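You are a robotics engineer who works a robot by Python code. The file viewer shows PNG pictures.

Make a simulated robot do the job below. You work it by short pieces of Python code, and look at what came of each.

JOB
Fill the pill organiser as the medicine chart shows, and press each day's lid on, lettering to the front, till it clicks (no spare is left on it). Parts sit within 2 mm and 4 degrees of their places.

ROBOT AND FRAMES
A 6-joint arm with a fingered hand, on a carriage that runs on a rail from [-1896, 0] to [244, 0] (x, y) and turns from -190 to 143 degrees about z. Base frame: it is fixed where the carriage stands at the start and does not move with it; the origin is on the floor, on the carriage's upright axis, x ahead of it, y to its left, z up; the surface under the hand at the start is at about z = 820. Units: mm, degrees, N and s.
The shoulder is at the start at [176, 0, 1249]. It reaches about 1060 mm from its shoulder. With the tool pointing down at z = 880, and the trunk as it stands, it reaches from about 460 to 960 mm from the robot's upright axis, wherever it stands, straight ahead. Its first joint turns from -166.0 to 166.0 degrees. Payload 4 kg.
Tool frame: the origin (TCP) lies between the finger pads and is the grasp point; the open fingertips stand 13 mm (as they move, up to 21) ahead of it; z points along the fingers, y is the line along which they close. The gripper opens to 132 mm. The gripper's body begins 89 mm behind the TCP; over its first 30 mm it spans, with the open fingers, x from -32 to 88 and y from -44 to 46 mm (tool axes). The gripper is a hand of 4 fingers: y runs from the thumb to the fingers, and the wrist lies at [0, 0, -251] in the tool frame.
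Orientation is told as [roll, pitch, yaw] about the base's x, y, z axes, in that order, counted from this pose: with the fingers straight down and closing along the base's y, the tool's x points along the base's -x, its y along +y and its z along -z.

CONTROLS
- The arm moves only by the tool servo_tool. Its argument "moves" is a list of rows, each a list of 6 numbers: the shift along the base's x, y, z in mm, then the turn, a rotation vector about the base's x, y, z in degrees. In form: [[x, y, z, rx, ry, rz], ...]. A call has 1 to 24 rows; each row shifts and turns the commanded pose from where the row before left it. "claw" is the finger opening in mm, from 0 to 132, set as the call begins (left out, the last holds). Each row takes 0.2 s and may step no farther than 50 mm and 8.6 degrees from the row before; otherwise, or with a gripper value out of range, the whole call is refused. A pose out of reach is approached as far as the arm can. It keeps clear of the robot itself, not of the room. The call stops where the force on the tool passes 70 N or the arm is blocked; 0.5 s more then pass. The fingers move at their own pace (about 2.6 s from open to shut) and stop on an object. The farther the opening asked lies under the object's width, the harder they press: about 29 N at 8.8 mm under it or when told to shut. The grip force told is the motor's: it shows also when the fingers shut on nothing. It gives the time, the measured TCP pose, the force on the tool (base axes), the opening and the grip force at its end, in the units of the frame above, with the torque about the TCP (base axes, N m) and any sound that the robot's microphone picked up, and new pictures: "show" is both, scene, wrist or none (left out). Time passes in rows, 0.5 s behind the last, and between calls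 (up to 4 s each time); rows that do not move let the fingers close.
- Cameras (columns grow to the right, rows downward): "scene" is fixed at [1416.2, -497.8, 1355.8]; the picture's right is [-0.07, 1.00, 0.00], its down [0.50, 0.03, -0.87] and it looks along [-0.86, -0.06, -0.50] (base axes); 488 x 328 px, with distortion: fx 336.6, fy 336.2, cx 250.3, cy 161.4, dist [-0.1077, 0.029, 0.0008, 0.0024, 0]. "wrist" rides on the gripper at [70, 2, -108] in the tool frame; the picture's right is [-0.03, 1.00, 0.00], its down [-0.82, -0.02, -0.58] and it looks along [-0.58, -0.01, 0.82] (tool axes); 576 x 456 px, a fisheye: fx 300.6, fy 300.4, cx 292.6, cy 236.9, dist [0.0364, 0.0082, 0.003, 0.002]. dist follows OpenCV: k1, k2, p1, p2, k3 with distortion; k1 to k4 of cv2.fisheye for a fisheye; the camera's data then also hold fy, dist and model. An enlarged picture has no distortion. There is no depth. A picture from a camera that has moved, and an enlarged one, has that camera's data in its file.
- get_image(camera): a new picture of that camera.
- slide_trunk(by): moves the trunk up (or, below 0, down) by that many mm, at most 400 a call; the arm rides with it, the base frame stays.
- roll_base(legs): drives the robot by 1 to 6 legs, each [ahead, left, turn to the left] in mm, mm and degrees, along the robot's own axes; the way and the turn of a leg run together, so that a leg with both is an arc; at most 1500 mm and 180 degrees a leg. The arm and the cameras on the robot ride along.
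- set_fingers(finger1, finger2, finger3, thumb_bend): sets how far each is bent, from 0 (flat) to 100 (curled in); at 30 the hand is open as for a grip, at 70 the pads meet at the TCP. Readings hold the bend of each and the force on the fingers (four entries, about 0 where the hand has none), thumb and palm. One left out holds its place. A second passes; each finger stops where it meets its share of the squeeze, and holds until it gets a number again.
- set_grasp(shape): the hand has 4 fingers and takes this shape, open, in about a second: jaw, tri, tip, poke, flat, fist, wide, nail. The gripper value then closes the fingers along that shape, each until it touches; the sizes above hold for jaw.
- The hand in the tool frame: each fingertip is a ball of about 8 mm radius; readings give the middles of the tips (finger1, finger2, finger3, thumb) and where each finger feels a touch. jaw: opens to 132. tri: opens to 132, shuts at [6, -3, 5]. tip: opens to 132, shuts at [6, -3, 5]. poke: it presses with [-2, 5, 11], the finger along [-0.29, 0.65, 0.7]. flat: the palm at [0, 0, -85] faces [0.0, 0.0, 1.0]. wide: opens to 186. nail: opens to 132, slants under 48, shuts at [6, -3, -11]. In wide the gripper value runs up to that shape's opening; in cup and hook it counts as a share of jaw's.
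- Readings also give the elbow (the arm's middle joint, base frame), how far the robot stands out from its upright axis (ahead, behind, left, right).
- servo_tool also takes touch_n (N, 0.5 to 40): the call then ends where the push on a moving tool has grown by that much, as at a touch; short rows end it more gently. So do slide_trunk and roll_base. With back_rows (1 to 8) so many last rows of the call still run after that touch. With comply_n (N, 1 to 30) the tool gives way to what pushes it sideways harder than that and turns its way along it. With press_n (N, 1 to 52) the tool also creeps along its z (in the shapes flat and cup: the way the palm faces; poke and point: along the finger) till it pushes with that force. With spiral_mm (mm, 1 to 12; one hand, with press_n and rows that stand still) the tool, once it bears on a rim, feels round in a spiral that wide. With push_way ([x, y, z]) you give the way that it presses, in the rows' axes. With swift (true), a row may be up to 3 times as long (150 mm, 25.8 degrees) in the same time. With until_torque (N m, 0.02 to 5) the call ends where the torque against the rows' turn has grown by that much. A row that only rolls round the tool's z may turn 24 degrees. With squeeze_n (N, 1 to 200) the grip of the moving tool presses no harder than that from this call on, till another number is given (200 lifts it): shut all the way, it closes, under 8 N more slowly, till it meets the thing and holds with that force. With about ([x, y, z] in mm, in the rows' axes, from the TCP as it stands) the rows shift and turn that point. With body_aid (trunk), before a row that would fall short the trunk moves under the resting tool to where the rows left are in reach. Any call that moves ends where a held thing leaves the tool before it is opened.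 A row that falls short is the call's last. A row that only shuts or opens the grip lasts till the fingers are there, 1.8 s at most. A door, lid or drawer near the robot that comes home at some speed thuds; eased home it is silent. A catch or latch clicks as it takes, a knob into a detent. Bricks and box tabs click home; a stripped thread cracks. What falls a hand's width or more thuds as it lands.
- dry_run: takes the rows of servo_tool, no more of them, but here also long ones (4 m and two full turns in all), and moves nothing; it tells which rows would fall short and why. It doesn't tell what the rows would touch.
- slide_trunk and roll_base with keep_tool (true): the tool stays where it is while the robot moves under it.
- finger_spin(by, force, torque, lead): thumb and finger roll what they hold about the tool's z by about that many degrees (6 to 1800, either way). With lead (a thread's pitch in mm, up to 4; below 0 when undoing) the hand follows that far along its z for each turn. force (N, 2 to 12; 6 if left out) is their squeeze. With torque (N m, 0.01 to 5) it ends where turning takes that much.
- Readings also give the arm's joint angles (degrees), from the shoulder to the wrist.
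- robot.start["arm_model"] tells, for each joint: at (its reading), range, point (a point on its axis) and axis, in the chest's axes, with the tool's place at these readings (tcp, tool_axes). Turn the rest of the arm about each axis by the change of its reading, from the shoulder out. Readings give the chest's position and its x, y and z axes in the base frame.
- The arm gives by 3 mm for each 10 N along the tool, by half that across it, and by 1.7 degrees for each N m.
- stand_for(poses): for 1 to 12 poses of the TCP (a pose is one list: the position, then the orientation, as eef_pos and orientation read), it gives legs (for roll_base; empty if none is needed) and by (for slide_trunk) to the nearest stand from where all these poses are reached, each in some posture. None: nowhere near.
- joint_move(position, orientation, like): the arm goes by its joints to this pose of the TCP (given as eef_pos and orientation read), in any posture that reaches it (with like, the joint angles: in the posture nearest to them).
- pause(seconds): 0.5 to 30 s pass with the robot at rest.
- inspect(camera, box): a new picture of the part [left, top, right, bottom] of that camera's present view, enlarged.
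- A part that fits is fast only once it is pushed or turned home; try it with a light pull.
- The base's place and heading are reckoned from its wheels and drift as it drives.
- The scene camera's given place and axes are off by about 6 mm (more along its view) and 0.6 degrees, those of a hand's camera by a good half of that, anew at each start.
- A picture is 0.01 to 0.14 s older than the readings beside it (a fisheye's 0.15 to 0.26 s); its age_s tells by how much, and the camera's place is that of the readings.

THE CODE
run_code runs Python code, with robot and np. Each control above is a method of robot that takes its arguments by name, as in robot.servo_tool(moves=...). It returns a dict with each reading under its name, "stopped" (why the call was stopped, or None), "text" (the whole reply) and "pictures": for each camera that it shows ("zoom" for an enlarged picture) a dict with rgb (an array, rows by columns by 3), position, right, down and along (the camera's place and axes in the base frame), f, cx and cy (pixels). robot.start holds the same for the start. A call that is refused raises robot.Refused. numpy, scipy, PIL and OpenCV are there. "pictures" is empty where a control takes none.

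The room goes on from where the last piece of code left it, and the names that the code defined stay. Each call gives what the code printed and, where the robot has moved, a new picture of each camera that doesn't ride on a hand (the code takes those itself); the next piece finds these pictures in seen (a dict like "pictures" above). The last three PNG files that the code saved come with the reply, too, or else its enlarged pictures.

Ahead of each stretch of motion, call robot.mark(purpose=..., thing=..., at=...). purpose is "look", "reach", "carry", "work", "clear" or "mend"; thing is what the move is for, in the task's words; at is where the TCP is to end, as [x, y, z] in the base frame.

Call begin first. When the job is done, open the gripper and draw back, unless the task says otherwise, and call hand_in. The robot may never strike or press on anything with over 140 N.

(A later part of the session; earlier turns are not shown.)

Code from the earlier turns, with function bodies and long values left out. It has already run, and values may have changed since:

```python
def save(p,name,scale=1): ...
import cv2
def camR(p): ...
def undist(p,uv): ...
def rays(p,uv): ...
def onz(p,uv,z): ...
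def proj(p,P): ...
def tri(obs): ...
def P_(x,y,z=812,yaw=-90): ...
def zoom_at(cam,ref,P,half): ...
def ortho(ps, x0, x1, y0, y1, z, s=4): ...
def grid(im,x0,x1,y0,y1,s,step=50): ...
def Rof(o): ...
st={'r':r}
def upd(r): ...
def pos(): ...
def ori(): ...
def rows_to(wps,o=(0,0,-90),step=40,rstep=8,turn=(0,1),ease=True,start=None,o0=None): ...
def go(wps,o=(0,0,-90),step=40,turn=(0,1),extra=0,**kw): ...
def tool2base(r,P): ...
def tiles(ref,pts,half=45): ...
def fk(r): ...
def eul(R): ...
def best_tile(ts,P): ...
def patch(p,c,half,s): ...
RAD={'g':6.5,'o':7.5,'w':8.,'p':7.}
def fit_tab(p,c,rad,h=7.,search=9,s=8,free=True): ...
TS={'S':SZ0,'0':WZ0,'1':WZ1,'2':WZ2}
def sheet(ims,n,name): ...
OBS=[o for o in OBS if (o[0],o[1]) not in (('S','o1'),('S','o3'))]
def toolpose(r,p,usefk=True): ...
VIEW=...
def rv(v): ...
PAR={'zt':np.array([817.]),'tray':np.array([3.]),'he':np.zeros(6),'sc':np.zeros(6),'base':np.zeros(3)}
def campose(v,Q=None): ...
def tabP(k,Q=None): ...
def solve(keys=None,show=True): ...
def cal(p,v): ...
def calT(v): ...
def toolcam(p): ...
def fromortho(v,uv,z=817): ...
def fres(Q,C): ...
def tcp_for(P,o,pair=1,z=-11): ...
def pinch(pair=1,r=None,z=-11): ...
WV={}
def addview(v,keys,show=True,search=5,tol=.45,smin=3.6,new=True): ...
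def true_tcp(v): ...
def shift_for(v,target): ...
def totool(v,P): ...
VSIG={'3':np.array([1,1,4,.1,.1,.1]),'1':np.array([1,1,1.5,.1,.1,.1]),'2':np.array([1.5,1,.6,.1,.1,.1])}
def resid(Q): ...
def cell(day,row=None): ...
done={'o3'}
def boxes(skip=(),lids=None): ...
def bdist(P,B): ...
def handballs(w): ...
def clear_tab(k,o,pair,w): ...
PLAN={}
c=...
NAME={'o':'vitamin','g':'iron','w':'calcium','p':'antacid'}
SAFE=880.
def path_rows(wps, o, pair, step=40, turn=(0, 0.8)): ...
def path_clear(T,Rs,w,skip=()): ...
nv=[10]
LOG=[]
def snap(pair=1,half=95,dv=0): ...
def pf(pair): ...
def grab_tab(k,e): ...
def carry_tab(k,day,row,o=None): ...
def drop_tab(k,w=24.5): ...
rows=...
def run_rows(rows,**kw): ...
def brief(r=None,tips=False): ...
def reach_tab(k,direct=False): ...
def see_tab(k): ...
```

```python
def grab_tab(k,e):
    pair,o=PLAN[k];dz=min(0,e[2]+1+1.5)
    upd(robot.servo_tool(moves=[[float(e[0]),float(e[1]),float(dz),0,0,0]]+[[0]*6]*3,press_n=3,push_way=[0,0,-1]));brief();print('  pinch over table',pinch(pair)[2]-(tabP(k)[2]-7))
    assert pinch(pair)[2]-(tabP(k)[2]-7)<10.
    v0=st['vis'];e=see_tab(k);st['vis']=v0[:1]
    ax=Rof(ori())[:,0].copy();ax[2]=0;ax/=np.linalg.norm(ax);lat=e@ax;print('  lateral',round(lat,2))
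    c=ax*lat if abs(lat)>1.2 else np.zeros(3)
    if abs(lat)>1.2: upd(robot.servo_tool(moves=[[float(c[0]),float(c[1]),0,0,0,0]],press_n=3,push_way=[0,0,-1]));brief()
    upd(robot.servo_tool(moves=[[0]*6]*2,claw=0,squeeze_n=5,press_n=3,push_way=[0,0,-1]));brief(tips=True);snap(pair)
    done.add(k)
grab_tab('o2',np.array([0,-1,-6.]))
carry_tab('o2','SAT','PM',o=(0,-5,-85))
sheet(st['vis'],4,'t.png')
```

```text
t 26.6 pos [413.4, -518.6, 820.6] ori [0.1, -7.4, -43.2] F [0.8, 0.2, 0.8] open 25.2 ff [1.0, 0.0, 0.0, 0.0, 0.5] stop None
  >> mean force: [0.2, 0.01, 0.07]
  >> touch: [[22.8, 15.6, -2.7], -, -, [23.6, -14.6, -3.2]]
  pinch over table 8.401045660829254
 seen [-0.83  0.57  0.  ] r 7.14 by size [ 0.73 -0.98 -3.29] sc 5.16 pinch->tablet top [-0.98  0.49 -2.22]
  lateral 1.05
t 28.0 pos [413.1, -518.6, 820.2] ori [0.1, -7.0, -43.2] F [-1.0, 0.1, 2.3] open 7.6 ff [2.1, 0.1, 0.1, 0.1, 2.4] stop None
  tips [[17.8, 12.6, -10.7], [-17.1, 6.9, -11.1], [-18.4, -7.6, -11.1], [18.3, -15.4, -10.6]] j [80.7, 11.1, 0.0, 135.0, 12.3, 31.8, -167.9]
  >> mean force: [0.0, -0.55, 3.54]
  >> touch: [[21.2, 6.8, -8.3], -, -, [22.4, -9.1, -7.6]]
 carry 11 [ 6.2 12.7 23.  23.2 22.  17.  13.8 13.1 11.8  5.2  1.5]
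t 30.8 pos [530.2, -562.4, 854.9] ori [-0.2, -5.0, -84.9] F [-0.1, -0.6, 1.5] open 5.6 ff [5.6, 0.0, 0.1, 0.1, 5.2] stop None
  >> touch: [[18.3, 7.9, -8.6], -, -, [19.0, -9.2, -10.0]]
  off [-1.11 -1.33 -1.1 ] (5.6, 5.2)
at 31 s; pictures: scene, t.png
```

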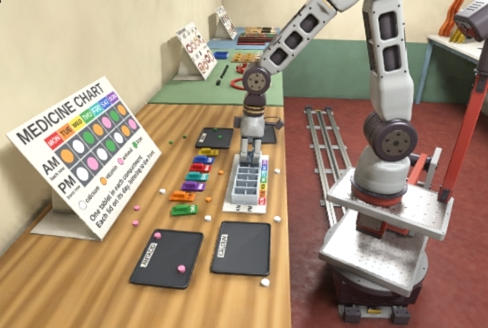

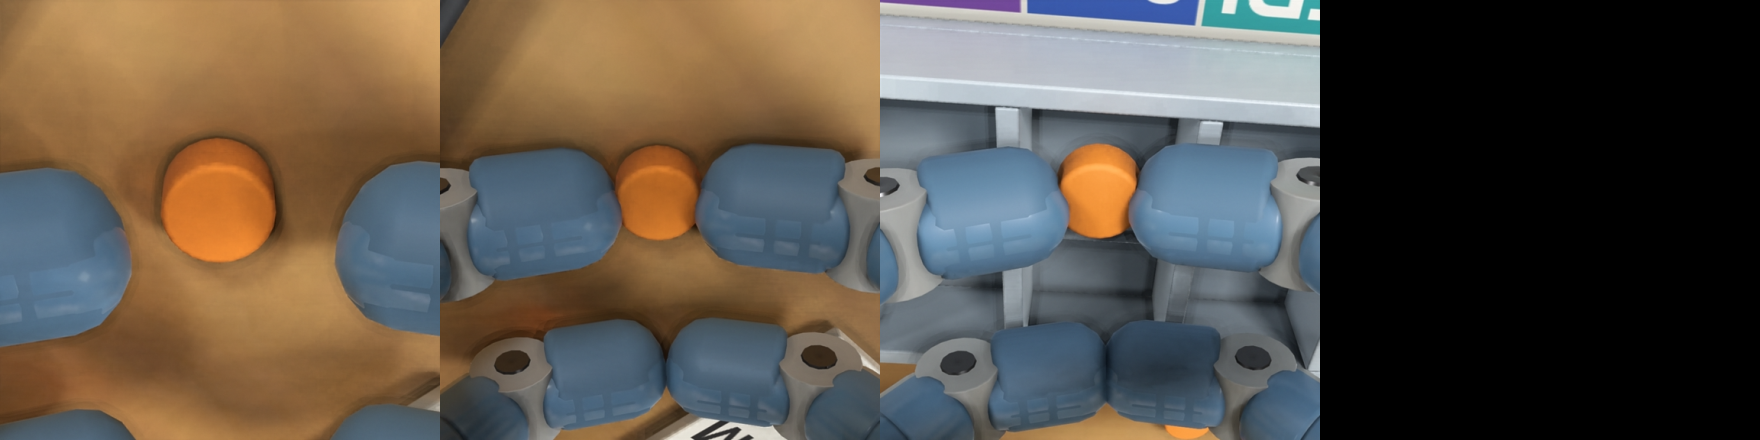

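```python
drop_tab('o2',23)
def reach_tab(k,direct=False):
    pair,o=PLAN[k];P=tabP(k);w=2*RAD[k[0]]+9.5;G=P+[0,0,1+4.5]
    p0=pinch(pair);d=G-p0;d[2]=0;dn=d/np.linalg.norm(d)
    wps=[np.r_[(p0+dn*12)[:2],SAFE],np.r_[(G-dn*14)[:2],SAFE-4],np.r_[G[:2],G[2]+16],G]
    if direct: wps=wps[2:]
    rows,T,Rs=path_rows(wps,o,pair,step=48,turn=(0.03,.72));c=path_clear(T,Rs,w,(k,));print(k,len(rows),'clear',c)
    assert c.min()>1
    robot.mark(purpose='reach',thing=NAME[k[0]]+' tablet',at=tcp_for(P+[0,0,1],o,pair).tolist())
    run_rows(rows+[[0]*6]*2,**({} if abs(st['r']['opening']-w)<2.5 else {'claw':w}));brief()
    return see_tab(k)
e=reach_tab('g2');sheet(st['vis']+[cv2.resize(st['fit'],(440,440))],2,'t.png')
```

```text
t 32.6 pos [529.9, -560.7, 853.9] ori [-0.1, -5.0, -84.9] F [-2.0, 0.0, 3.2] open 27.2 ff [2.7, 0.1, 0.1, 0.0, 5.0] stop None
  >> mean force: [-0.26, -0.37, 1.51]
  >> touch: [[22.0, 19.4, -2.5], -, -, [13.7, -18.5, -2.5]]
g2 9 clear [ 2.9 11.9 14.8 17.6 39.2 39.  34.9 20.  14.8]
t 34.9 pos [331.3, -697.5, 827.6] ori [0.0, -5.2, -90.0] F [-0.4, 0.2, -0.2] open 21.6 ff [0.0, 0.0, 0.1, 0.1, 0.0] stop None
  >> mean force: [0.33, -0.07, 0.27]
 seen [ 0.57 -0.08  0.  ] r 6.22 by size [ 0.48 -2.75 -4.37] sc 6.4 pinch->tablet top [-0.56 -1.46 -7.37]
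at 35 s; pictures: scene, t_o2.png, t.png
```

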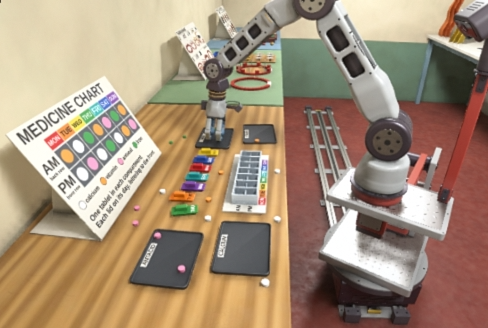

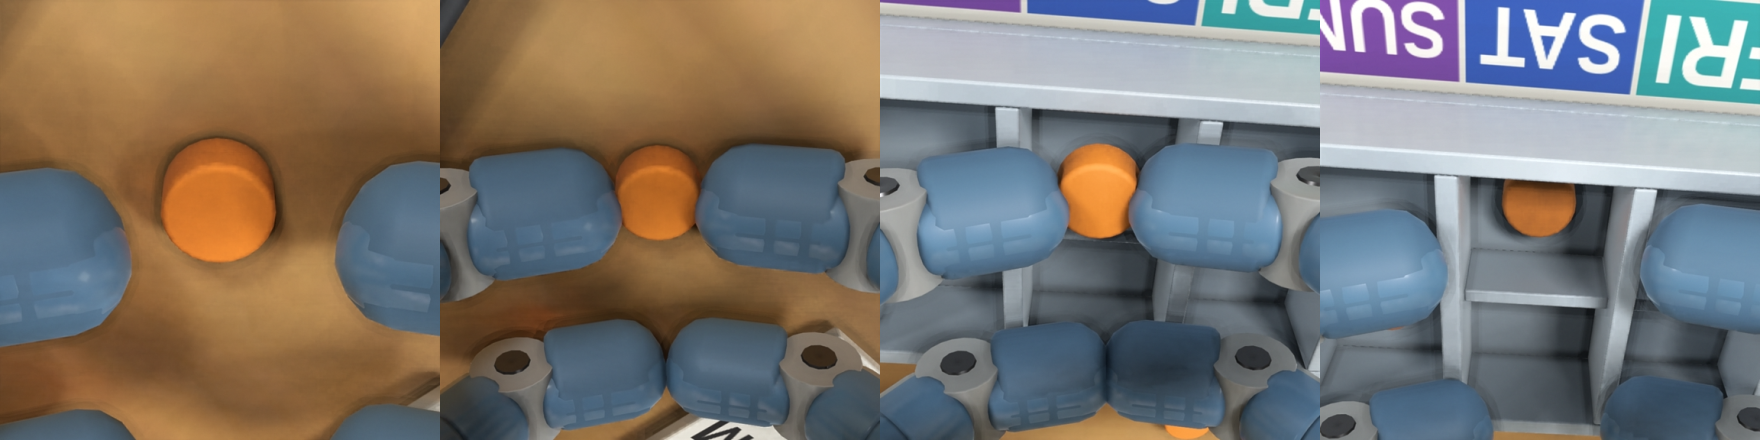

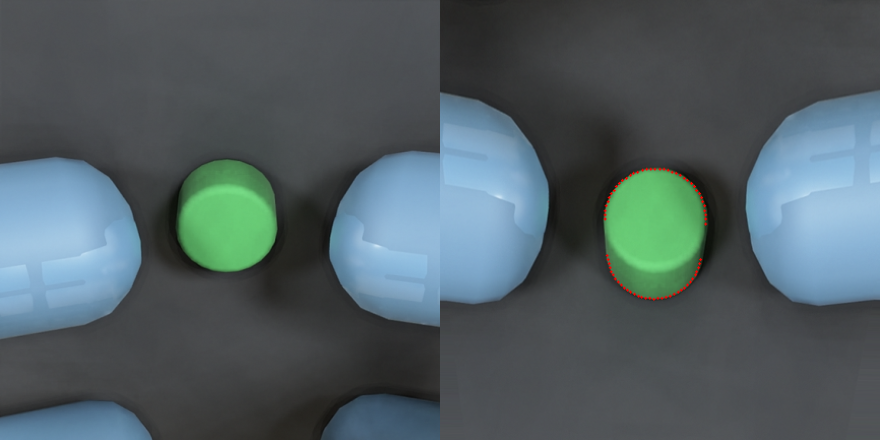

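```python
def carry_tab(k,day,row,o=None):
    pair,o0=PLAN[k];o=o or o0;G=cell(day,row)+[0,0,12.5]
    p0=pinch(pair);d=G-p0;d[2]=0;dn=d/np.linalg.norm(d)
    wps=[p0+[0,0,22],np.r_[(p0+dn*12)[:2],SAFE-3],np.r_[(G-dn*14)[:2],SAFE-3],G]
    robot.mark(purpose='carry',thing=f'{NAME[k[0]]} tablet to {day} {row}',at=tcp_for(G,o,pair).tolist())
    rows,T,Rs=path_rows(wps,o,pair,step=44,turn=(.3,.9));c=path_clear(T,Rs,10,(k,));print(' carry',len(rows),c)
    assert c.min()>0
    a=np.array(rows[0]);rows=[(a*.35).tolist(),(a*.65).tolist()]+rows[1:]
    run_rows(rows+[[0]*6]*2);brief();snap(pair);print('  off',pinch(pair)-G,pf(pair))
    assert min(pf(pair))>1.2 and np.linalg.norm((pinch(pair)-G)[:2])<3
def grab_tab(k,e):
    pair,o=PLAN[k];dz=min(0,-(pinch(pair)[2]-(tabP(k)[2]-7)-8.3)+.5)
    upd(robot.servo_tool(moves=[[float(e[0]),float(e[1]),float(dz),0,0,0]]+[[0]*6]*3,press_n=3,push_way=[0,0,-1]));brief();print('  pinch over table',pinch(pair)[2]-(tabP(k)[2]-7))
    assert pinch(pair)[2]-(tabP(k)[2]-7)<10.5
    v0=st['vis'];e=see_tab(k);st['vis']=v0[:1]
    ax=Rof(ori())[:,0].copy();ax[2]=0;ax/=np.linalg.norm(ax);lat=e@ax;print('  lateral',round(lat,2))
    assert abs(lat)<2.2
    upd(robot.servo_tool(moves=[[0]*6]*2,claw=0,squeeze_n=5,press_n=3,push_way=[0,0,-1]));brief(tips=True);snap(pair)
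    done.add(k)
grab_tab('g2',e);carry_tab('g2','SAT','AM');drop_tab('g2',23)
```

```text
t 36.1 pos [331.3, -699.3, 822.6] ori [-0.2, -5.1, -90.0] F [0.9, 0.6, 2.8] open 22.0 ff [1.8, 0.0, 0.0, 0.1, 1.7] stop None
  >> mean force: [0.1, -0.14, 1.95]
  >> touch: [[23.0, 14.2, -3.7], -, -, [22.8, -13.7, -3.8]]
  pinch over table 7.2221174331232305
 seen [ 0.59 -0.8   0.  ] r 6.28 by size [ 0.5  -2.83 -3.21] sc 6.69 pinch->tablet top [-0.82 -0.3  -1.67]
  lateral -0.3
t 37.1 pos [331.3, -699.3, 822.9] ori [-0.2, -5.1, -90.0] F [0.0, 1.2, 2.4] open 8.4 ff [1.9, 0.2, 0.0, 0.1, 2.3] stop None
  tips [[18.2, 12.9, -10.7], [-18.6, 7.6, -10.3], [-17.9, -9.8, -10.5], [18.5, -13.8, -11.2]] j [79.9, 30.1, 0.0, 102.4, 2.4, 42.8, -111.7]
  >> mean force: [0.11, -0.13, 3.37]
  >> touch: [[20.6, 7.0, -6.1], -, -, [21.9, -7.7, -6.5]]
 carry 9 [20.5 30.  41.2 39.1 38.5 18.5 13.1  9.5  4. ]
t 39.6 pos [530.1, -591.3, 857.5] ori [0.2, -4.8, -90.0] F [-0.3, 0.1, 0.8] open 4.6 ff [4.6, 0.0, 0.1, 0.0, 4.5] stop None
  >> mean force: [0.31, 0.33, -0.2]
  >> touch: [[18.2, 4.8, -10.0], -, -, [19.2, -6.4, -10.2]]
  off [ 0.45  0.21 -0.93] (4.6, 4.5)
t 41.1 pos [529.9, -591.5, 857.5] ori [0.3, -4.8, -90.0] F [0.1, -0.8, -0.3] open 22.0 ff [0.0, 0.1, 0.0, 0.0, 0.1] stop None
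  >> mean force: [-0.15, 0.21, -0.2]
at 41 s; pictures: scene, t_g2.png
```

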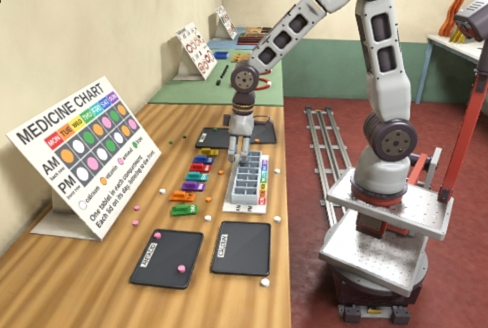

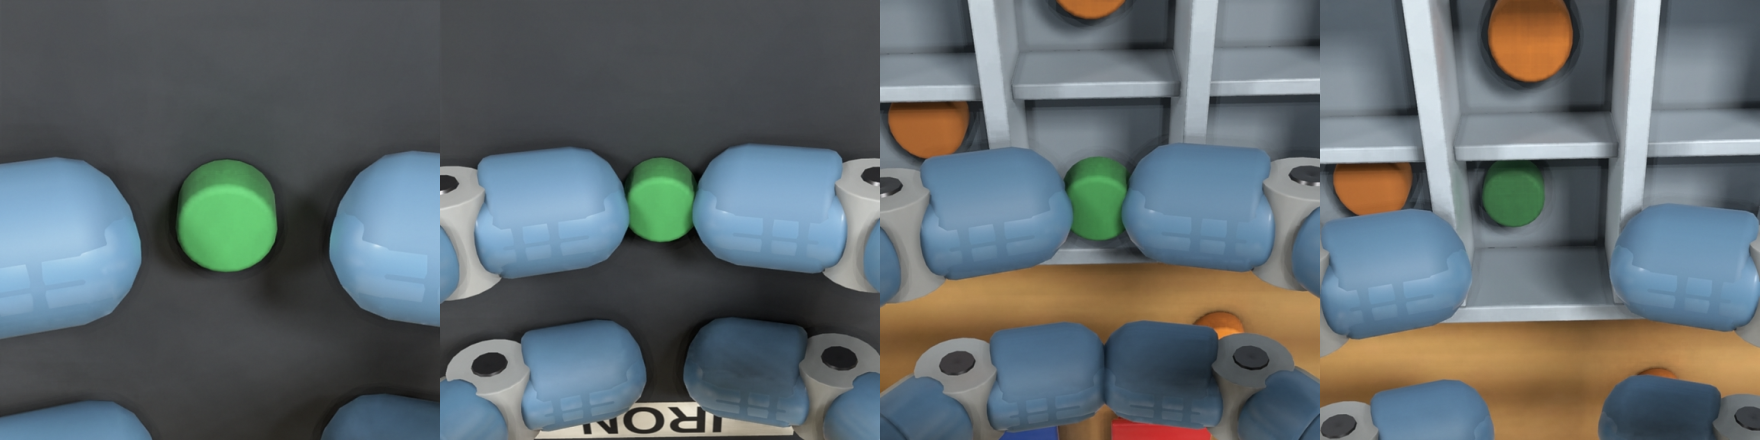

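```python
def do_tab(k,day,row,w=None,o=None):
    e=reach_tab(k);grab_tab(k,e);carry_tab(k,day,row,o);drop_tab(k,w or 24.5)
do_tab('g4','THU','PM',23)
PLAN['g3']=(1,(0,-5,-90))
do_tab('g3','WED','AM',25.5)
```

```text
g4 10 clear [ 6.6 14.6 33.7 29.9 30.1 39.4 22.8  9.5  7.2  7.2]
t 43.6 pos [371.7, -867.9, 823.3] ori [-0.1, -4.9, -90.0] F [0.6, 0.3, 0.0] open 22.8 ff [0.0, 0.0, 0.0, 0.0, 0.0] stop None
  >> mean force: [0.41, -0.48, -0.21]
 seen [ 1.01 -0.45  0.  ] r 6.22 by size [ 1.03 -3.05 -4.31] sc 5.75 pinch->tablet top [ 2.02 -1.33 -7.04]
t 44.6 pos [374.0, -869.2, 818.4] ori [-0.1, -5.0, -90.0] F [0.0, -0.6, 2.4] open 22.9 ff [2.0, 0.1, 0.0, 0.0, 0.9] stop None
  >> mean force: [0.05, -0.14, 1.93]
  >> touch: [[23.0, 14.1, -3.3], -, -, [23.4, -14.0, -3.3]]
  pinch over table 7.000321846775591
 seen [ 0.81 -0.29  0.  ] r 6.26 by size [ 0.74 -2.48 -3.51] sc 5.67 pinch->tablet top [-0.55  0.17 -1.89]
  lateral 0.17
t 45.6 pos [373.8, -869.0, 818.3] ori [-0.1, -4.9, -90.0] F [0.7, -1.0, 6.2] open 7.9 ff [4.8, 0.0, 0.0, 0.1, 4.5] stop None
  tips [[17.6, 12.2, -11.0], [-17.8, 8.5, -10.5], [-17.9, -9.6, -10.6], [18.3, -12.7, -10.5]] j [71.8, 49.4, 0.0, 66.2, 1.1, 59.6, -102.5]
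  >> mean force: [-0.04, -0.19, 2.92]
  >> touch: [[19.9, 7.2, -6.4], -, -, [20.6, -7.2, -6.5]]
 carry 13 [12.7 12.3 14.5 23.8 41.9 29.6 28.6 29.5 32.3 16.1 13.1  9.5  4. ]
t 48.9 pos [597.9, -560.7, 858.1] ori [-0.2, -5.0, -90.0] F [1.4, -0.1, 0.3] open 4.1 ff [4.5, 0.0, 0.0, 0.1, 4.2] stop None
  >> mean force: [0.03, -0.08, 0.42]
  >> touch: [[19.6, 5.7, -8.0], -, -, [18.5, -7.3, -9.1]]
  off [ 0.27  0.58 -0.4 ] (4.5, 4.2)
t 50.4 pos [597.8, -561.1, 858.2] ori [-0.1, -5.0, -90.0] F [0.0, -0.5, -0.8] open 22.3 ff [0.1, 0.1, 0.0, 0.0, 0.0] stop None
  >> mean force: [0.03, 0.01, -0.05]
g3 12 clear [ 7.1 14.5 15.5 28.3 32.9 29.3 29.1 37.9 40.8 48.1 46.  44.9]
t 53.2 pos [325.0, -831.4, 823.4] ori [0.2, -5.3, -90.4] F [0.3, 0.2, 0.5] open 22.5 ff [0.0, 0.0, 0.0, 0.0, 0.0] stop None
  >> mean force: [0.26, -0.22, -0.09]
 seen [ 0.83 -0.9   0.  ] r 6.32 by size [ 0.8  -2.57 -2.71] sc 5.73 pinch->tablet top [ 0.26 -1.16 -6.22]
t 54.2 pos [324.4, -832.9, 818.0] ori [0.2, -5.3, -90.4] F [1.4, 0.7, 2.8] open 23.3 ff [1.7, 0.0, 0.1, 0.0, 1.7] stop None
  >> mean force: [-0.33, -0.21, 2.04]
  >> touch: [[23.3, 15.4, -3.5], -, -, [23.8, -14.3, -4.2]]
  pinch over table 6.5012346041648925
 seen [ 0.18 -0.73  0.  ] r 6.25 by size [ 0.13 -3.01 -3.62] sc 5.72 pinch->tablet top [ 0.38  0.33 -1.38]
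  lateral 0.33
t 55.2 pos [324.5, -832.8, 818.4] ori [0.2, -5.2, -90.4] F [-0.5, 0.2, 2.3] open 8.3 ff [2.3, 0.1, 0.1, 0.0, 3.1] stop None
  tips [[18.2, 12.8, -11.4], [-17.6, 8.9, -11.0], [-17.4, -8.6, -10.4], [18.4, -12.8, -10.4]] j [76.6, 45.8, 0.0, 73.3, 1.9, 56.0, -107.3]
  >> mean force: [0.11, -0.15, 2.83]
  >> touch: [[19.6, 7.4, -7.8], -, -, [21.8, -6.9, -7.1]]
 carry 13 [46.6 48.4 51.8 41.5 38.3 28.7 28.6 30.  31.9 27.3 13.3  9.6  4. ]
t 58.5 pos [632.9, -590.3, 858.8] ori [0.0, -5.1, -89.9] F [0.2, 0.0, 0.7] open 5.0 ff [4.4, 0.0, 0.1, 0.1, 4.3] stop None
  >> mean force: [0.12, 0.15, -0.22]
  >> touch: [[19.4, 6.5, -11.2], -, -, [19.0, -5.8, -9.3]]
  off [1.26 1.46 0.27] (4.4, 4.3)
t 60.1 pos [632.7, -590.2, 858.6] ori [0.0, -5.0, -89.9] F [1.0, 0.1, -0.3] open 24.7 ff [0.0, 0.0, 0.1, 0.1, 0.0] stop None
  >> mean force: [0.21, -0.07, -0.01]
at 60 s; pictures: scene, t_g4.png, t_g3.png
```

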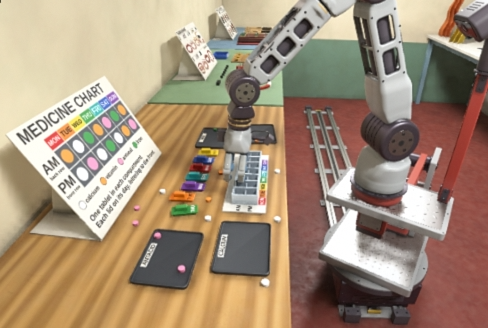

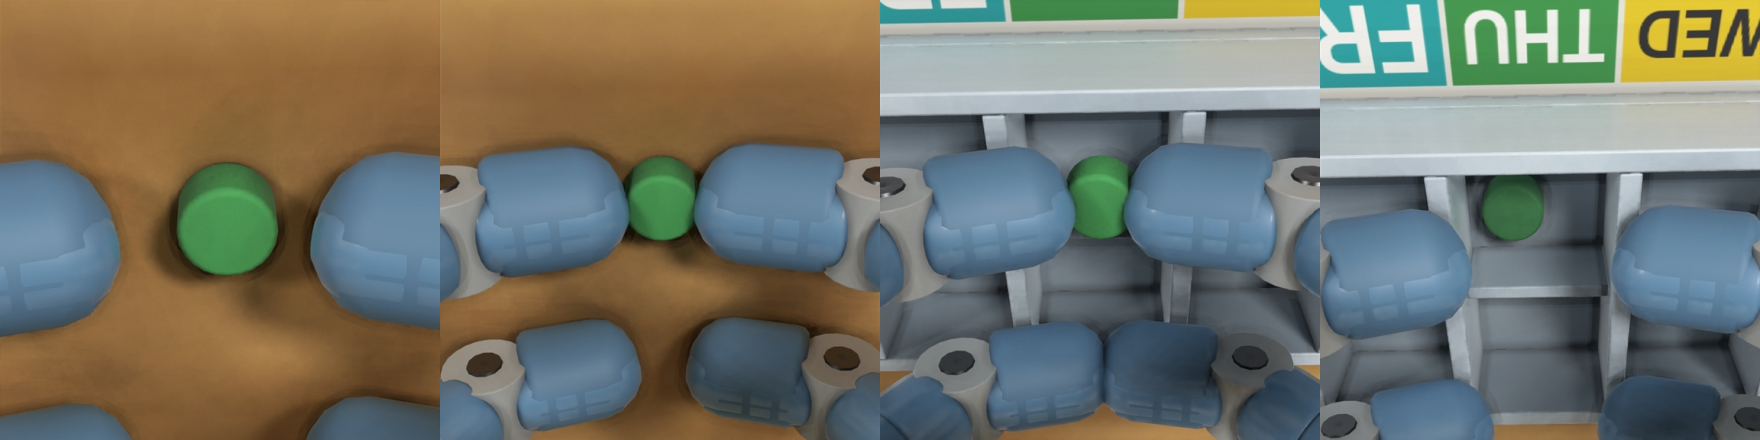

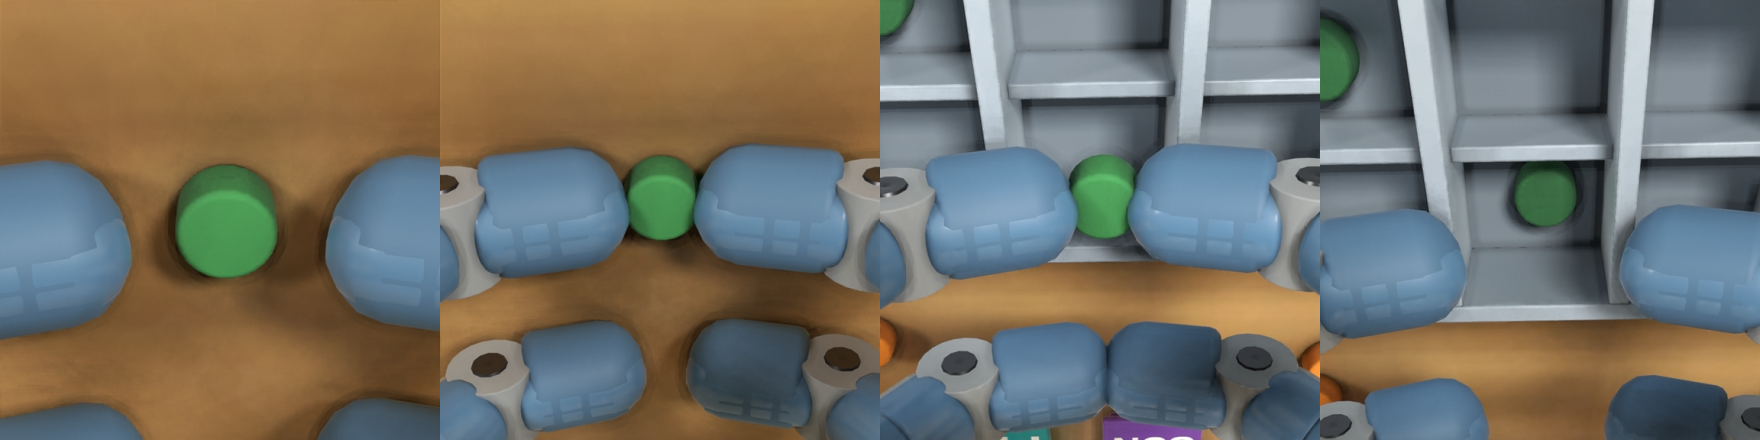

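```python
for k in ('o4','o5','w3'):
    print(k,[(pr,t,y,round(float(c),1)) for pr in (1,-1) for t in (8,12,16) for y in range(-130,-55,10) if (c:=clear_tab(k,(0,-pr*t,y),pr,24))>1.5])
do_tab('w5','TUE','AM',23.5)
do_tab('p4','FRI','AM',23.5)
```

```text
o4 [(1, 12, -110, 1.9), (1, 16, -120, 1.9), (1, 16, -110, 3.6), (1, 16, -100, 3.0), (1, 16, -90, 2.3), (1, 16, -80, 2.3), (1, 16, -70, 2.3), (-1, 12, -90, 2.4), (-1, 16, -90, 4.6)]
o5 [(1, 16, -100, 3.0), (1, 16, -90, 3.4), (1, 16, -80, 2.9), (-1, 8, -90, 2.0), (-1, 12, -100, 3.0), (-1, 12, -90, 4.7), (-1, 12, -80, 2.2), (-1, 16, -100, 2.5), (-1, 16, -90, 7.3), (-1, 16, -80, 1.8)]
w3 [(1, 8, -120, 2.9), (1, 12, -120, 3.1), (1, 12, -110, 1.6), (1, 16, -120, 2.6), (1, 16, -110, 4.3), (1, 16, -100, 2.5), (1, 16, -90, 2.3), (1, 16, -80, 2.3), (-1, 12, -120, 2.7), (-1, 12, -110, 1.9), (-1, 16, -120, 4.9), (-1, 16, -110, 4.4), (-1, 16, -100, 2.2)]
w5 8 clear [ 7.5 15.3 34.2 28.9 28.4 26.4 21.6 19. ]
t 62.2 pos [669.7, -809.5, 821.8] ori [0.0, -5.0, -89.9] F [-0.8, 0.0, -0.2] open 25.3 ff [0.0, 0.0, 0.1, 0.0, 0.1] stop None
  >> mean force: [-0.69, -0.12, 0.07]
 seen [0.49 1.01 0.  ] r 7.69 by size [ 0.52 -0.55 -2.63] sc 5.32 pinch->tablet top [ 2.23  1.1  -4.63]
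t 63.5 pos [672.2, -808.6, 817.8] ori [0.1, -4.9, -90.0] F [-1.0, 0.0, 4.1] open 25.5 ff [1.9, 0.1, 0.0, 0.0, 1.9] stop None
  >> mean force: [-0.41, 0.19, 2.43]
  >> touch: [[22.6, 14.5, -3.6], -, -, [22.9, -16.5, -3.7]]
  pinch over table 6.433277176328488
 seen [0.18 0.29 0.  ] r 7.71 by size [ 0.15 -1.13 -2.24] sc 5.42 pinch->tablet top [-0.17 -0.22 -0.54]
  lateral -0.22
t 64.5 pos [672.3, -808.5, 817.8] ori [0.0, -4.9, -90.0] F [-0.8, 0.0, 2.3] open 11.8 ff [2.0, 0.1, 0.1, 0.0, 0.8] stop None
  tips [[17.6, 15.1, -10.4], [-18.1, 10.0, -10.9], [-18.6, -10.2, -10.9], [18.4, -15.9, -10.7]] j [46.2, 41.4, 0.0, 81.9, -1.4, 52.0, -75.5]
  >> mean force: [-0.13, 0.28, 2.59]
  >> touch: [[22.4, 8.7, -5.5], -, -, [20.8, -9.7, -6.8]]
 carry 9 [19.  22.6 29.3 28.7 28.8 31.9 18.7  9.5  4. ]
t 67.0 pos [666.0, -591.5, 858.0] ori [0.1, -5.0, -90.0] F [0.9, -0.1, -0.3] open 5.2 ff [4.6, 0.0, 0.0, 0.0, 4.5] stop None
  >> mean force: [0.03, 0.06, -0.22]
  >> touch: [[19.0, 6.9, -10.3], -, -, [18.4, -8.1, -9.8]]
  off [ 0.37  0.31 -0.5 ] (4.6, 4.5)
t 68.5 pos [665.9, -591.7, 858.0] ori [0.0, -4.9, -90.0] F [0.8, -0.9, -0.1] open 23.7 ff [0.1, 0.0, 0.0, 0.0, 0.1] stop None
  >> mean force: [-0.03, -0.17, 0.1]
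p4 9 clear [ 7.1 15.2 33.6 29.9 30.4 38.5 24.8 13.6  9.3]
t 70.8 pos [810.8, -835.6, 822.7] ori [-0.2, -5.4, -90.0] F [-1.1, -0.6, 0.5] open 24.0 ff [0.1, 0.0, 0.0, 0.1, 0.0] stop None
  >> mean force: [-0.24, -0.13, -0.26]
 seen [1.41 0.18 0.  ] r 6.76 by size [ 1.36 -1.51 -2.76] sc 5.79 pinch->tablet top [-0.13 -0.16 -5.54]
t 71.9 pos [811.5, -836.2, 818.6] ori [-0.1, -5.4, -90.0] F [0.7, -0.2, 2.9] open 24.1 ff [2.2, 0.1, 0.0, 0.0, 1.2] stop None
  >> mean force: [0.22, 0.07, 1.68]
  >> touch: [[23.6, 15.2, -4.0], -, -, [23.0, -13.6, -3.3]]
  pinch over table 7.068215518725765
 seen [ 1.73 -0.23  0.  ] r 6.78 by size [ 1.69 -1.68 -2.29] sc 5.85 pinch->tablet top [-0.2   0.19 -1.27]
  lateral 0.19
t 72.9 pos [811.3, -835.6, 818.3] ori [0.1, -5.1, -90.0] F [0.6, 0.7, 3.9] open 7.9 ff [4.1, 0.0, 0.0, 0.0, 3.5] stop None
  tips [[17.9, 13.3, -9.9], [-18.6, 10.2, -11.5], [-17.4, -9.1, -10.9], [17.6, -13.4, -11.1]] j [35.9, 51.3, 0.0, 62.3, -2.4, 61.7, -65.0]
  >> mean force: [-0.06, -0.23, 3.38]
  >> touch: [[19.2, 6.9, -7.2], -, -, [21.5, -7.4, -7.8]]
 carry 12 [ 8.6 15.6 29.6 45.2 30.1 28.7 31.3 31.8 32.6 13.9  9.6  4. ]
t 76.0 pos [564.8, -591.3, 857.8] ori [-0.2, -4.9, -89.8] F [-0.1, 0.1, -0.3] open 4.6 ff [4.6, 0.0, 0.1, 0.0, 4.5] stop None
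  >> mean force: [-0.21, -0.21, -0.12]
  >> touch: [[18.7, 5.7, -9.5], -, -, [19.1, -7.6, -11.8]]
  off [ 1.16  0.29 -0.67] (4.6, 4.5)
t 77.6 pos [565.0, -591.7, 857.9] ori [-0.4, -5.0, -89.8] F [0.3, -0.3, -0.2] open 23.7 ff [0.1, 0.1, 0.0, 0.1, 0.1] stop None
  >> mean force: [-0.08, -0.1, 0.2]
at 78 s; pictures: scene, t_w5.png, t_p4.png
```

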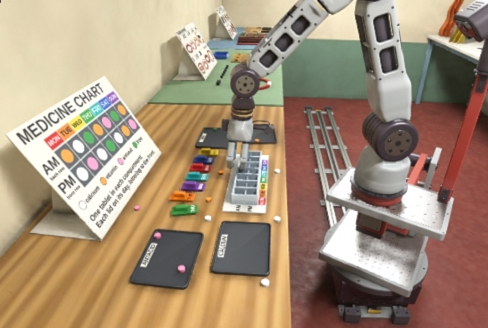

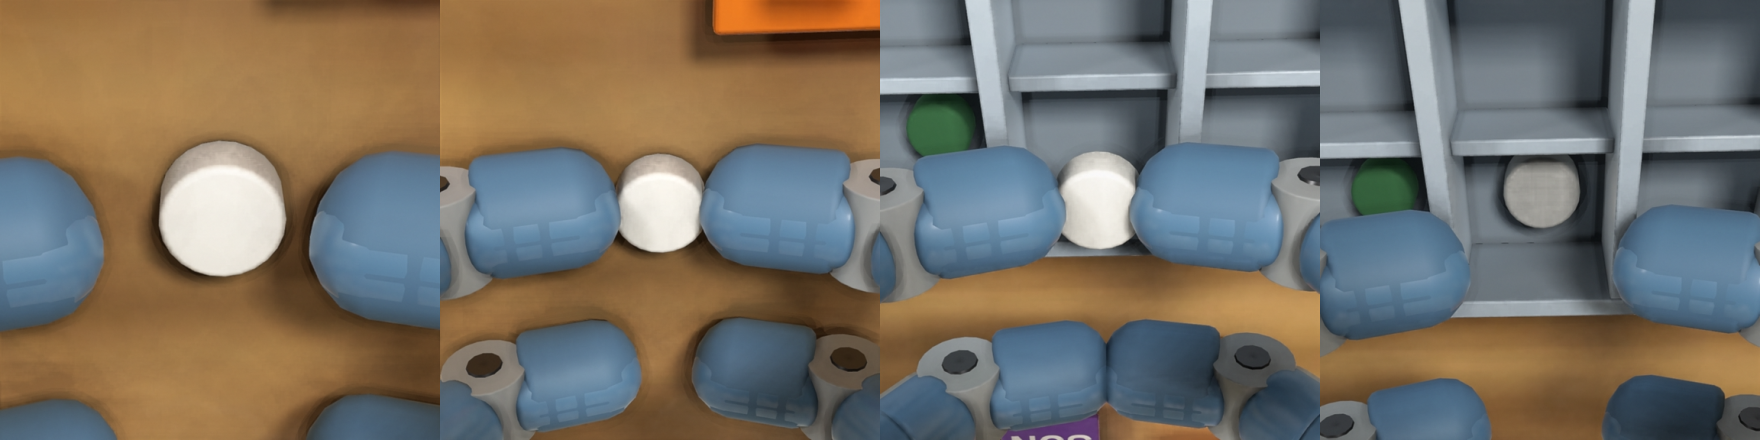

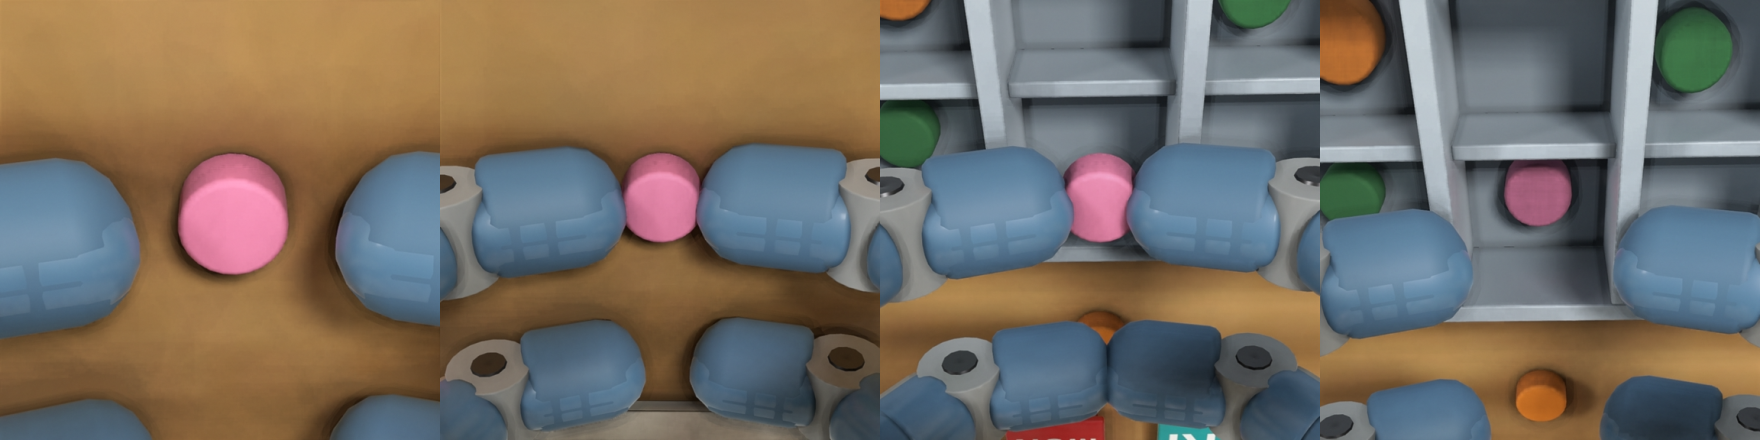

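```python
def zres(Q,C): return (Q['zt']-819.6)/.4
EXTRA=[fres,zres]
for v in list(VIEW):
    if not any(x[0]==v for x in OBS) and v!='5':
        VIEWOLD=globals().setdefault('VIEWOLD',{});VIEWOLD[v]=VIEW.pop(v);PAR.pop('v'+v)
SD=solve()
for k in ('zt','he','base','o4','o5','w1','w2','w3','p2','p3'): print(k,PAR[k],SD[k])
def reach_tab(k,direct=False):
    pair,o=PLAN[k];P=tabP(k);w=2*RAD[k[0]]+9.5;off=-4.5*Rof(o)[:,2];off[2]=0;G=P+off+[0,0,1.5+5]
    p0=pinch(pair);d=G-p0;d[2]=0;dn=d/np.linalg.norm(d)
    wps=[np.r_[(p0+dn*12)[:2],max(SAFE,p0[2]+10)],np.r_[(G-dn*14)[:2],SAFE-4],np.r_[G[:2],G[2]+16],G]
    if direct: wps=wps[2:]
    rows,T,Rs=path_rows(wps,o,pair,step=48,turn=(0.03,.72));c=path_clear(T,Rs,w,(k,));print(k,len(rows),'clear',c)
    assert c.min()>1
    robot.mark(purpose='reach',thing=NAME[k[0]]+' tablet',at=tcp_for(P+off+[0,0,1],o,pair).tolist())
    run_rows(rows+[[0]*6]*2,**({} if abs(st['r']['opening']-w)<2.5 else {'claw':w}));brief()
    return see_tab(k)
def see_tab(k):
    pair,o=PLAN[k];P=tabP(k)
    nv[0]+=1;v=str(nv[0]);VSIG[v]=np.array([1,1,1.5,.15,.15,.15])
    addview(v,[],show=False);Wc=cal(WV[v],v)
    p=zoom_at('wrist',Wc,P,70);TS[v].append(p);pc=cal(p,v)
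    X,rr,hh,sc,vis=fit_tab(pc,P,RAD[k[0]],search=5,free=False)
    cam=pc['position'];X2=cam+(X-cam)*RAD[k[0]]/rr
    Xm=.6*X+.4*X2;t,Rt=VIEW[v];e=Xm-(t+Rt@[18.*pair,0,-6.5])
    print(' seen',X-P,'r',round(rr,2),'by size',X2-P,'sc',round(sc,2),'pinch->tablet top',e)
    st['vis']=[cv2.resize(np.asarray(p['rgb']).astype(np.uint8),(440,440),interpolation=cv2.INTER_AREA)]
    LOG.append((k,v,X,X2));st['fit']=vis
    assert sc>3.2 and np.linalg.norm(e[:2])<5 and abs(rr-RAD[k[0]])<.5
    return e
PLAN['o4']=(1,(0,-17,-90));PLAN['o5']=(1,(0,-17,-90));PLAN['w3']=(1,(0,-17,-95))
e=reach_tab('o4');grab_tab('o4',e);sheet(st['vis'],2,'t.png')
```

```text
rms 0.27877316198472357
zt [819.66] [0.4]
he [-1.85 -0.48  1.02 -0.36 -0.04 -0.22] [1.05 0.5  0.93 0.07 0.06 0.21]
base [0.22 0.02 0.08] [1.49 1.18 0.09]
o4 [ 562.43 -642.92] [0.77 1.2 ]
o5 [ 700.23 -656.22] [1.06 1.53]
w1 [ 544.04 -474.98] [0.79 1.31]
w2 [ 768.64 -475.45] [1.21 1.86]
w3 [ 777.6  -644.25] [1.25 1.77]
p2 [ 945.29 -669.05] [1.73 2.29]
p3 [ 751.77 -834.55] [1.54 1.71]
o4 5 clear [ 7.6 13.5 28.9 15.7  8.5]
t 79.1 pos [560.0, -661.9, 828.4] ori [0.0, -17.0, -90.0] F [-0.3, 0.0, 0.8] open 23.8 ff [0.0, 0.0, 0.0, 0.0, 0.0] stop None
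  >> mean force: [-0.04, -0.24, 0.31]
 seen [ 0.04 -0.2   0.  ] r 7.24 by size [ 0.05 -1.93 -1.88] sc 5.47 pinch->tablet top [ 2.03 -0.64 -2.96]
t 80.5 pos [561.0, -663.7, 824.3] ori [0.1, -17.0, -89.8] F [0.2, 1.3, 5.3] open 23.7 ff [3.1, 0.1, 0.0, 0.1, 2.0] stop None
  >> mean force: [-0.38, 0.45, 4.24]
  >> touch: [[22.9, 13.8, -2.8], -, -, [23.0, -13.6, -2.5]]
  pinch over table 9.900130783029113
 seen [ 0.19 -1.28  0.  ] r 7.27 by size [ 0.17 -2.68 -1.44] sc 5.52 pinch->tablet top [ 0.04 -0.29  1.47]
  lateral -0.29
t 81.4 pos [561.0, -663.7, 824.1] ori [0.0, -17.0, -89.9] F [0.1, -0.2, 1.8] open 10.4 ff [0.9, 0.0, 0.1, 0.1, 1.0] stop None
  tips [[18.0, 14.5, -11.6], [-17.9, 8.6, -10.0], [-18.2, -10.4, -10.7], [18.1, -15.2, -11.1]] j [54.2, 18.7, 0.0, 124.2, -4.7, 20.3, -80.3]
  >> mean force: [0.27, 0.12, 2.84]
  >> touch: [[21.7, 7.0, -5.7], -, -, [22.2, -9.1, -5.2]]
at 81 s; pictures: scene, t.png
```

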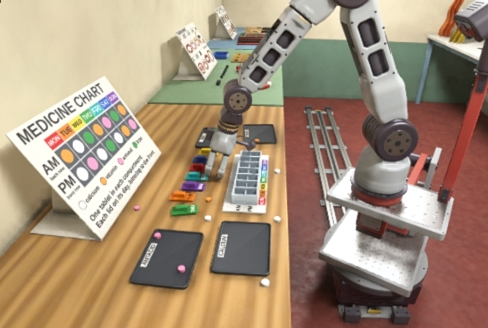

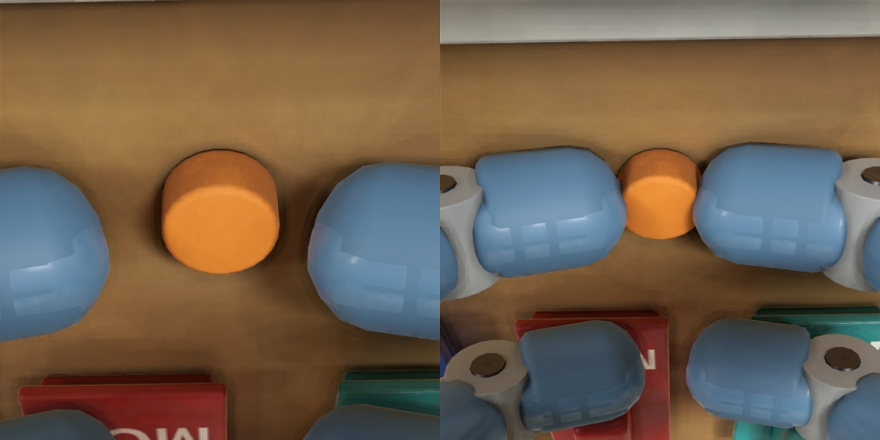

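```python
def carry_tab(k,day,row,o=None):
    pair,o0=PLAN[k];o=o or o0;off=-4.5*Rof(o)[:,2];off[2]=0;G=cell(day,row)+off+[0,0,12.3+(abs(o[1])-5)*.09]
    p0=pinch(pair);d=G-p0;d[2]=0;dn=d/np.linalg.norm(d)
    wps=[p0+[0,0,22],np.r_[(p0+dn*12)[:2],SAFE-3],np.r_[(G-dn*14)[:2],SAFE-3],G]
    robot.mark(purpose='carry',thing=f'{NAME[k[0]]} tablet to {day} {row}',at=tcp_for(G,o,pair).tolist())
    rows,T,Rs=path_rows(wps,o,pair,step=44,turn=(.3,.9));c=path_clear(T,Rs,10,(k,));print(' carry',len(rows),c)
    assert c.min()>0
    a=np.array(rows[0]);rows=[(a*.35).tolist(),(a*.65).tolist()]+rows[1:]
    run_rows(rows+[[0]*6]*2);brief();snap(pair);print('  off',pinch(pair)-G,pf(pair))
    assert min(pf(pair))>1.2 and np.linalg.norm((pinch(pair)-G)[:2])<3
carry_tab('o4','THU','AM');drop_tab('o4',24.5)
do_tab('o5','MON','AM',25.5)
```

```text
carry 6 [ 7.8 19.1 33.6 14.9 10.2  5.4]
t 83.4 pos [598.8, -590.2, 862.6] ori [0.0, -17.1, -89.9] F [-0.3, -0.3, 0.0] open 5.5 ff [2.6, 0.0, 0.0, 0.0, 2.4] stop None
  >> mean force: [0.39, 0.08, -0.24]
  >> touch: [[18.9, 6.0, -10.1], -, -, [19.0, -8.0, -9.3]]
  off [ 1.15  1.71 -0.95] (2.6, 2.4)
t 84.9 pos [598.7, -590.3, 862.6] ori [0.0, -17.1, -89.9] F [-0.4, 0.0, -0.1] open 23.6 ff [0.0, 0.1, 0.0, 0.0, 0.0] stop None
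  >> mean force: [-0.22, 0.18, 0.1]
o5 6 clear [ 7.9 14.8 24.7 29.7 14.1  7.7]
t 86.5 pos [701.7, -676.1, 827.9] ori [0.2, -16.9, -90.6] F [-0.2, -0.3, 0.3] open 23.5 ff [0.0, 0.0, 0.1, 0.0, 0.1] stop None
  >> mean force: [0.43, -0.31, -0.52]
 seen [1.58 0.08 0.  ] r 7.22 by size [ 1.53 -1.87 -2.12] sc 5.42 pinch->tablet top [-0.23  0.2  -2.45]
t 87.6 pos [700.2, -675.8, 822.8] ori [0.4, -16.9, -90.6] F [-0.3, 0.7, 3.5] open 24.8 ff [1.6, 0.0, 0.1, 0.0, 2.1] stop None
  >> mean force: [0.22, -0.71, 4.81]
  >> touch: [[22.7, 15.1, -4.0], -, -, [23.5, -14.7, -4.5]]
  pinch over table 8.435538628602671
 seen [0.08 0.46 0.  ] r 7.15 by size [ 0.01 -2.21 -2.78] sc 5.4 pinch->tablet top [-0.63  0.21  1.7 ]
  lateral 0.2
t 88.6 pos [700.0, -675.5, 823.3] ori [0.4, -16.9, -90.6] F [0.0, -0.3, 5.1] open 9.6 ff [4.0, 0.0, 0.1, 0.0, 4.0] stop None
  tips [[17.4, 12.3, -10.9], [-17.9, 10.1, -11.7], [-17.7, -9.9, -10.7], [18.0, -14.4, -11.0]] j [37.9, 23.3, 0.0, 116.1, -14.2, 25.5, -55.5]
  >> mean force: [-0.21, -0.14, 3.12]
  >> touch: [[21.2, 6.8, -6.9], -, -, [20.1, -7.2, -7.0]]
 carry 6 [ 8.7 19.8 37.4 16.9 10.3  5.4]
t 90.5 pos [700.0, -592.3, 862.5] ori [-0.1, -17.2, -89.8] F [0.6, 0.0, -0.8] open 4.7 ff [3.2, 0.1, 0.1, 0.0, 3.0] stop None
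  >> mean force: [-0.18, -0.01, -0.42]
  >> touch: [[19.1, 6.1, -8.9], -, -, [18.2, -8.2, -8.7]]
  off [ 0.34 -0.18 -1.08] (3.2, 3.0)
t 92.1 pos [700.0, -592.6, 862.5] ori [-0.2, -17.0, -89.8] F [0.0, 0.2, -0.3] open 24.5 ff [0.1, 0.0, 0.0, 0.0, 0.0] stop None
  >> mean force: [-0.08, -0.13, -0.09]
at 92 s; pictures: scene, t_o4.png, t_o5.png
```

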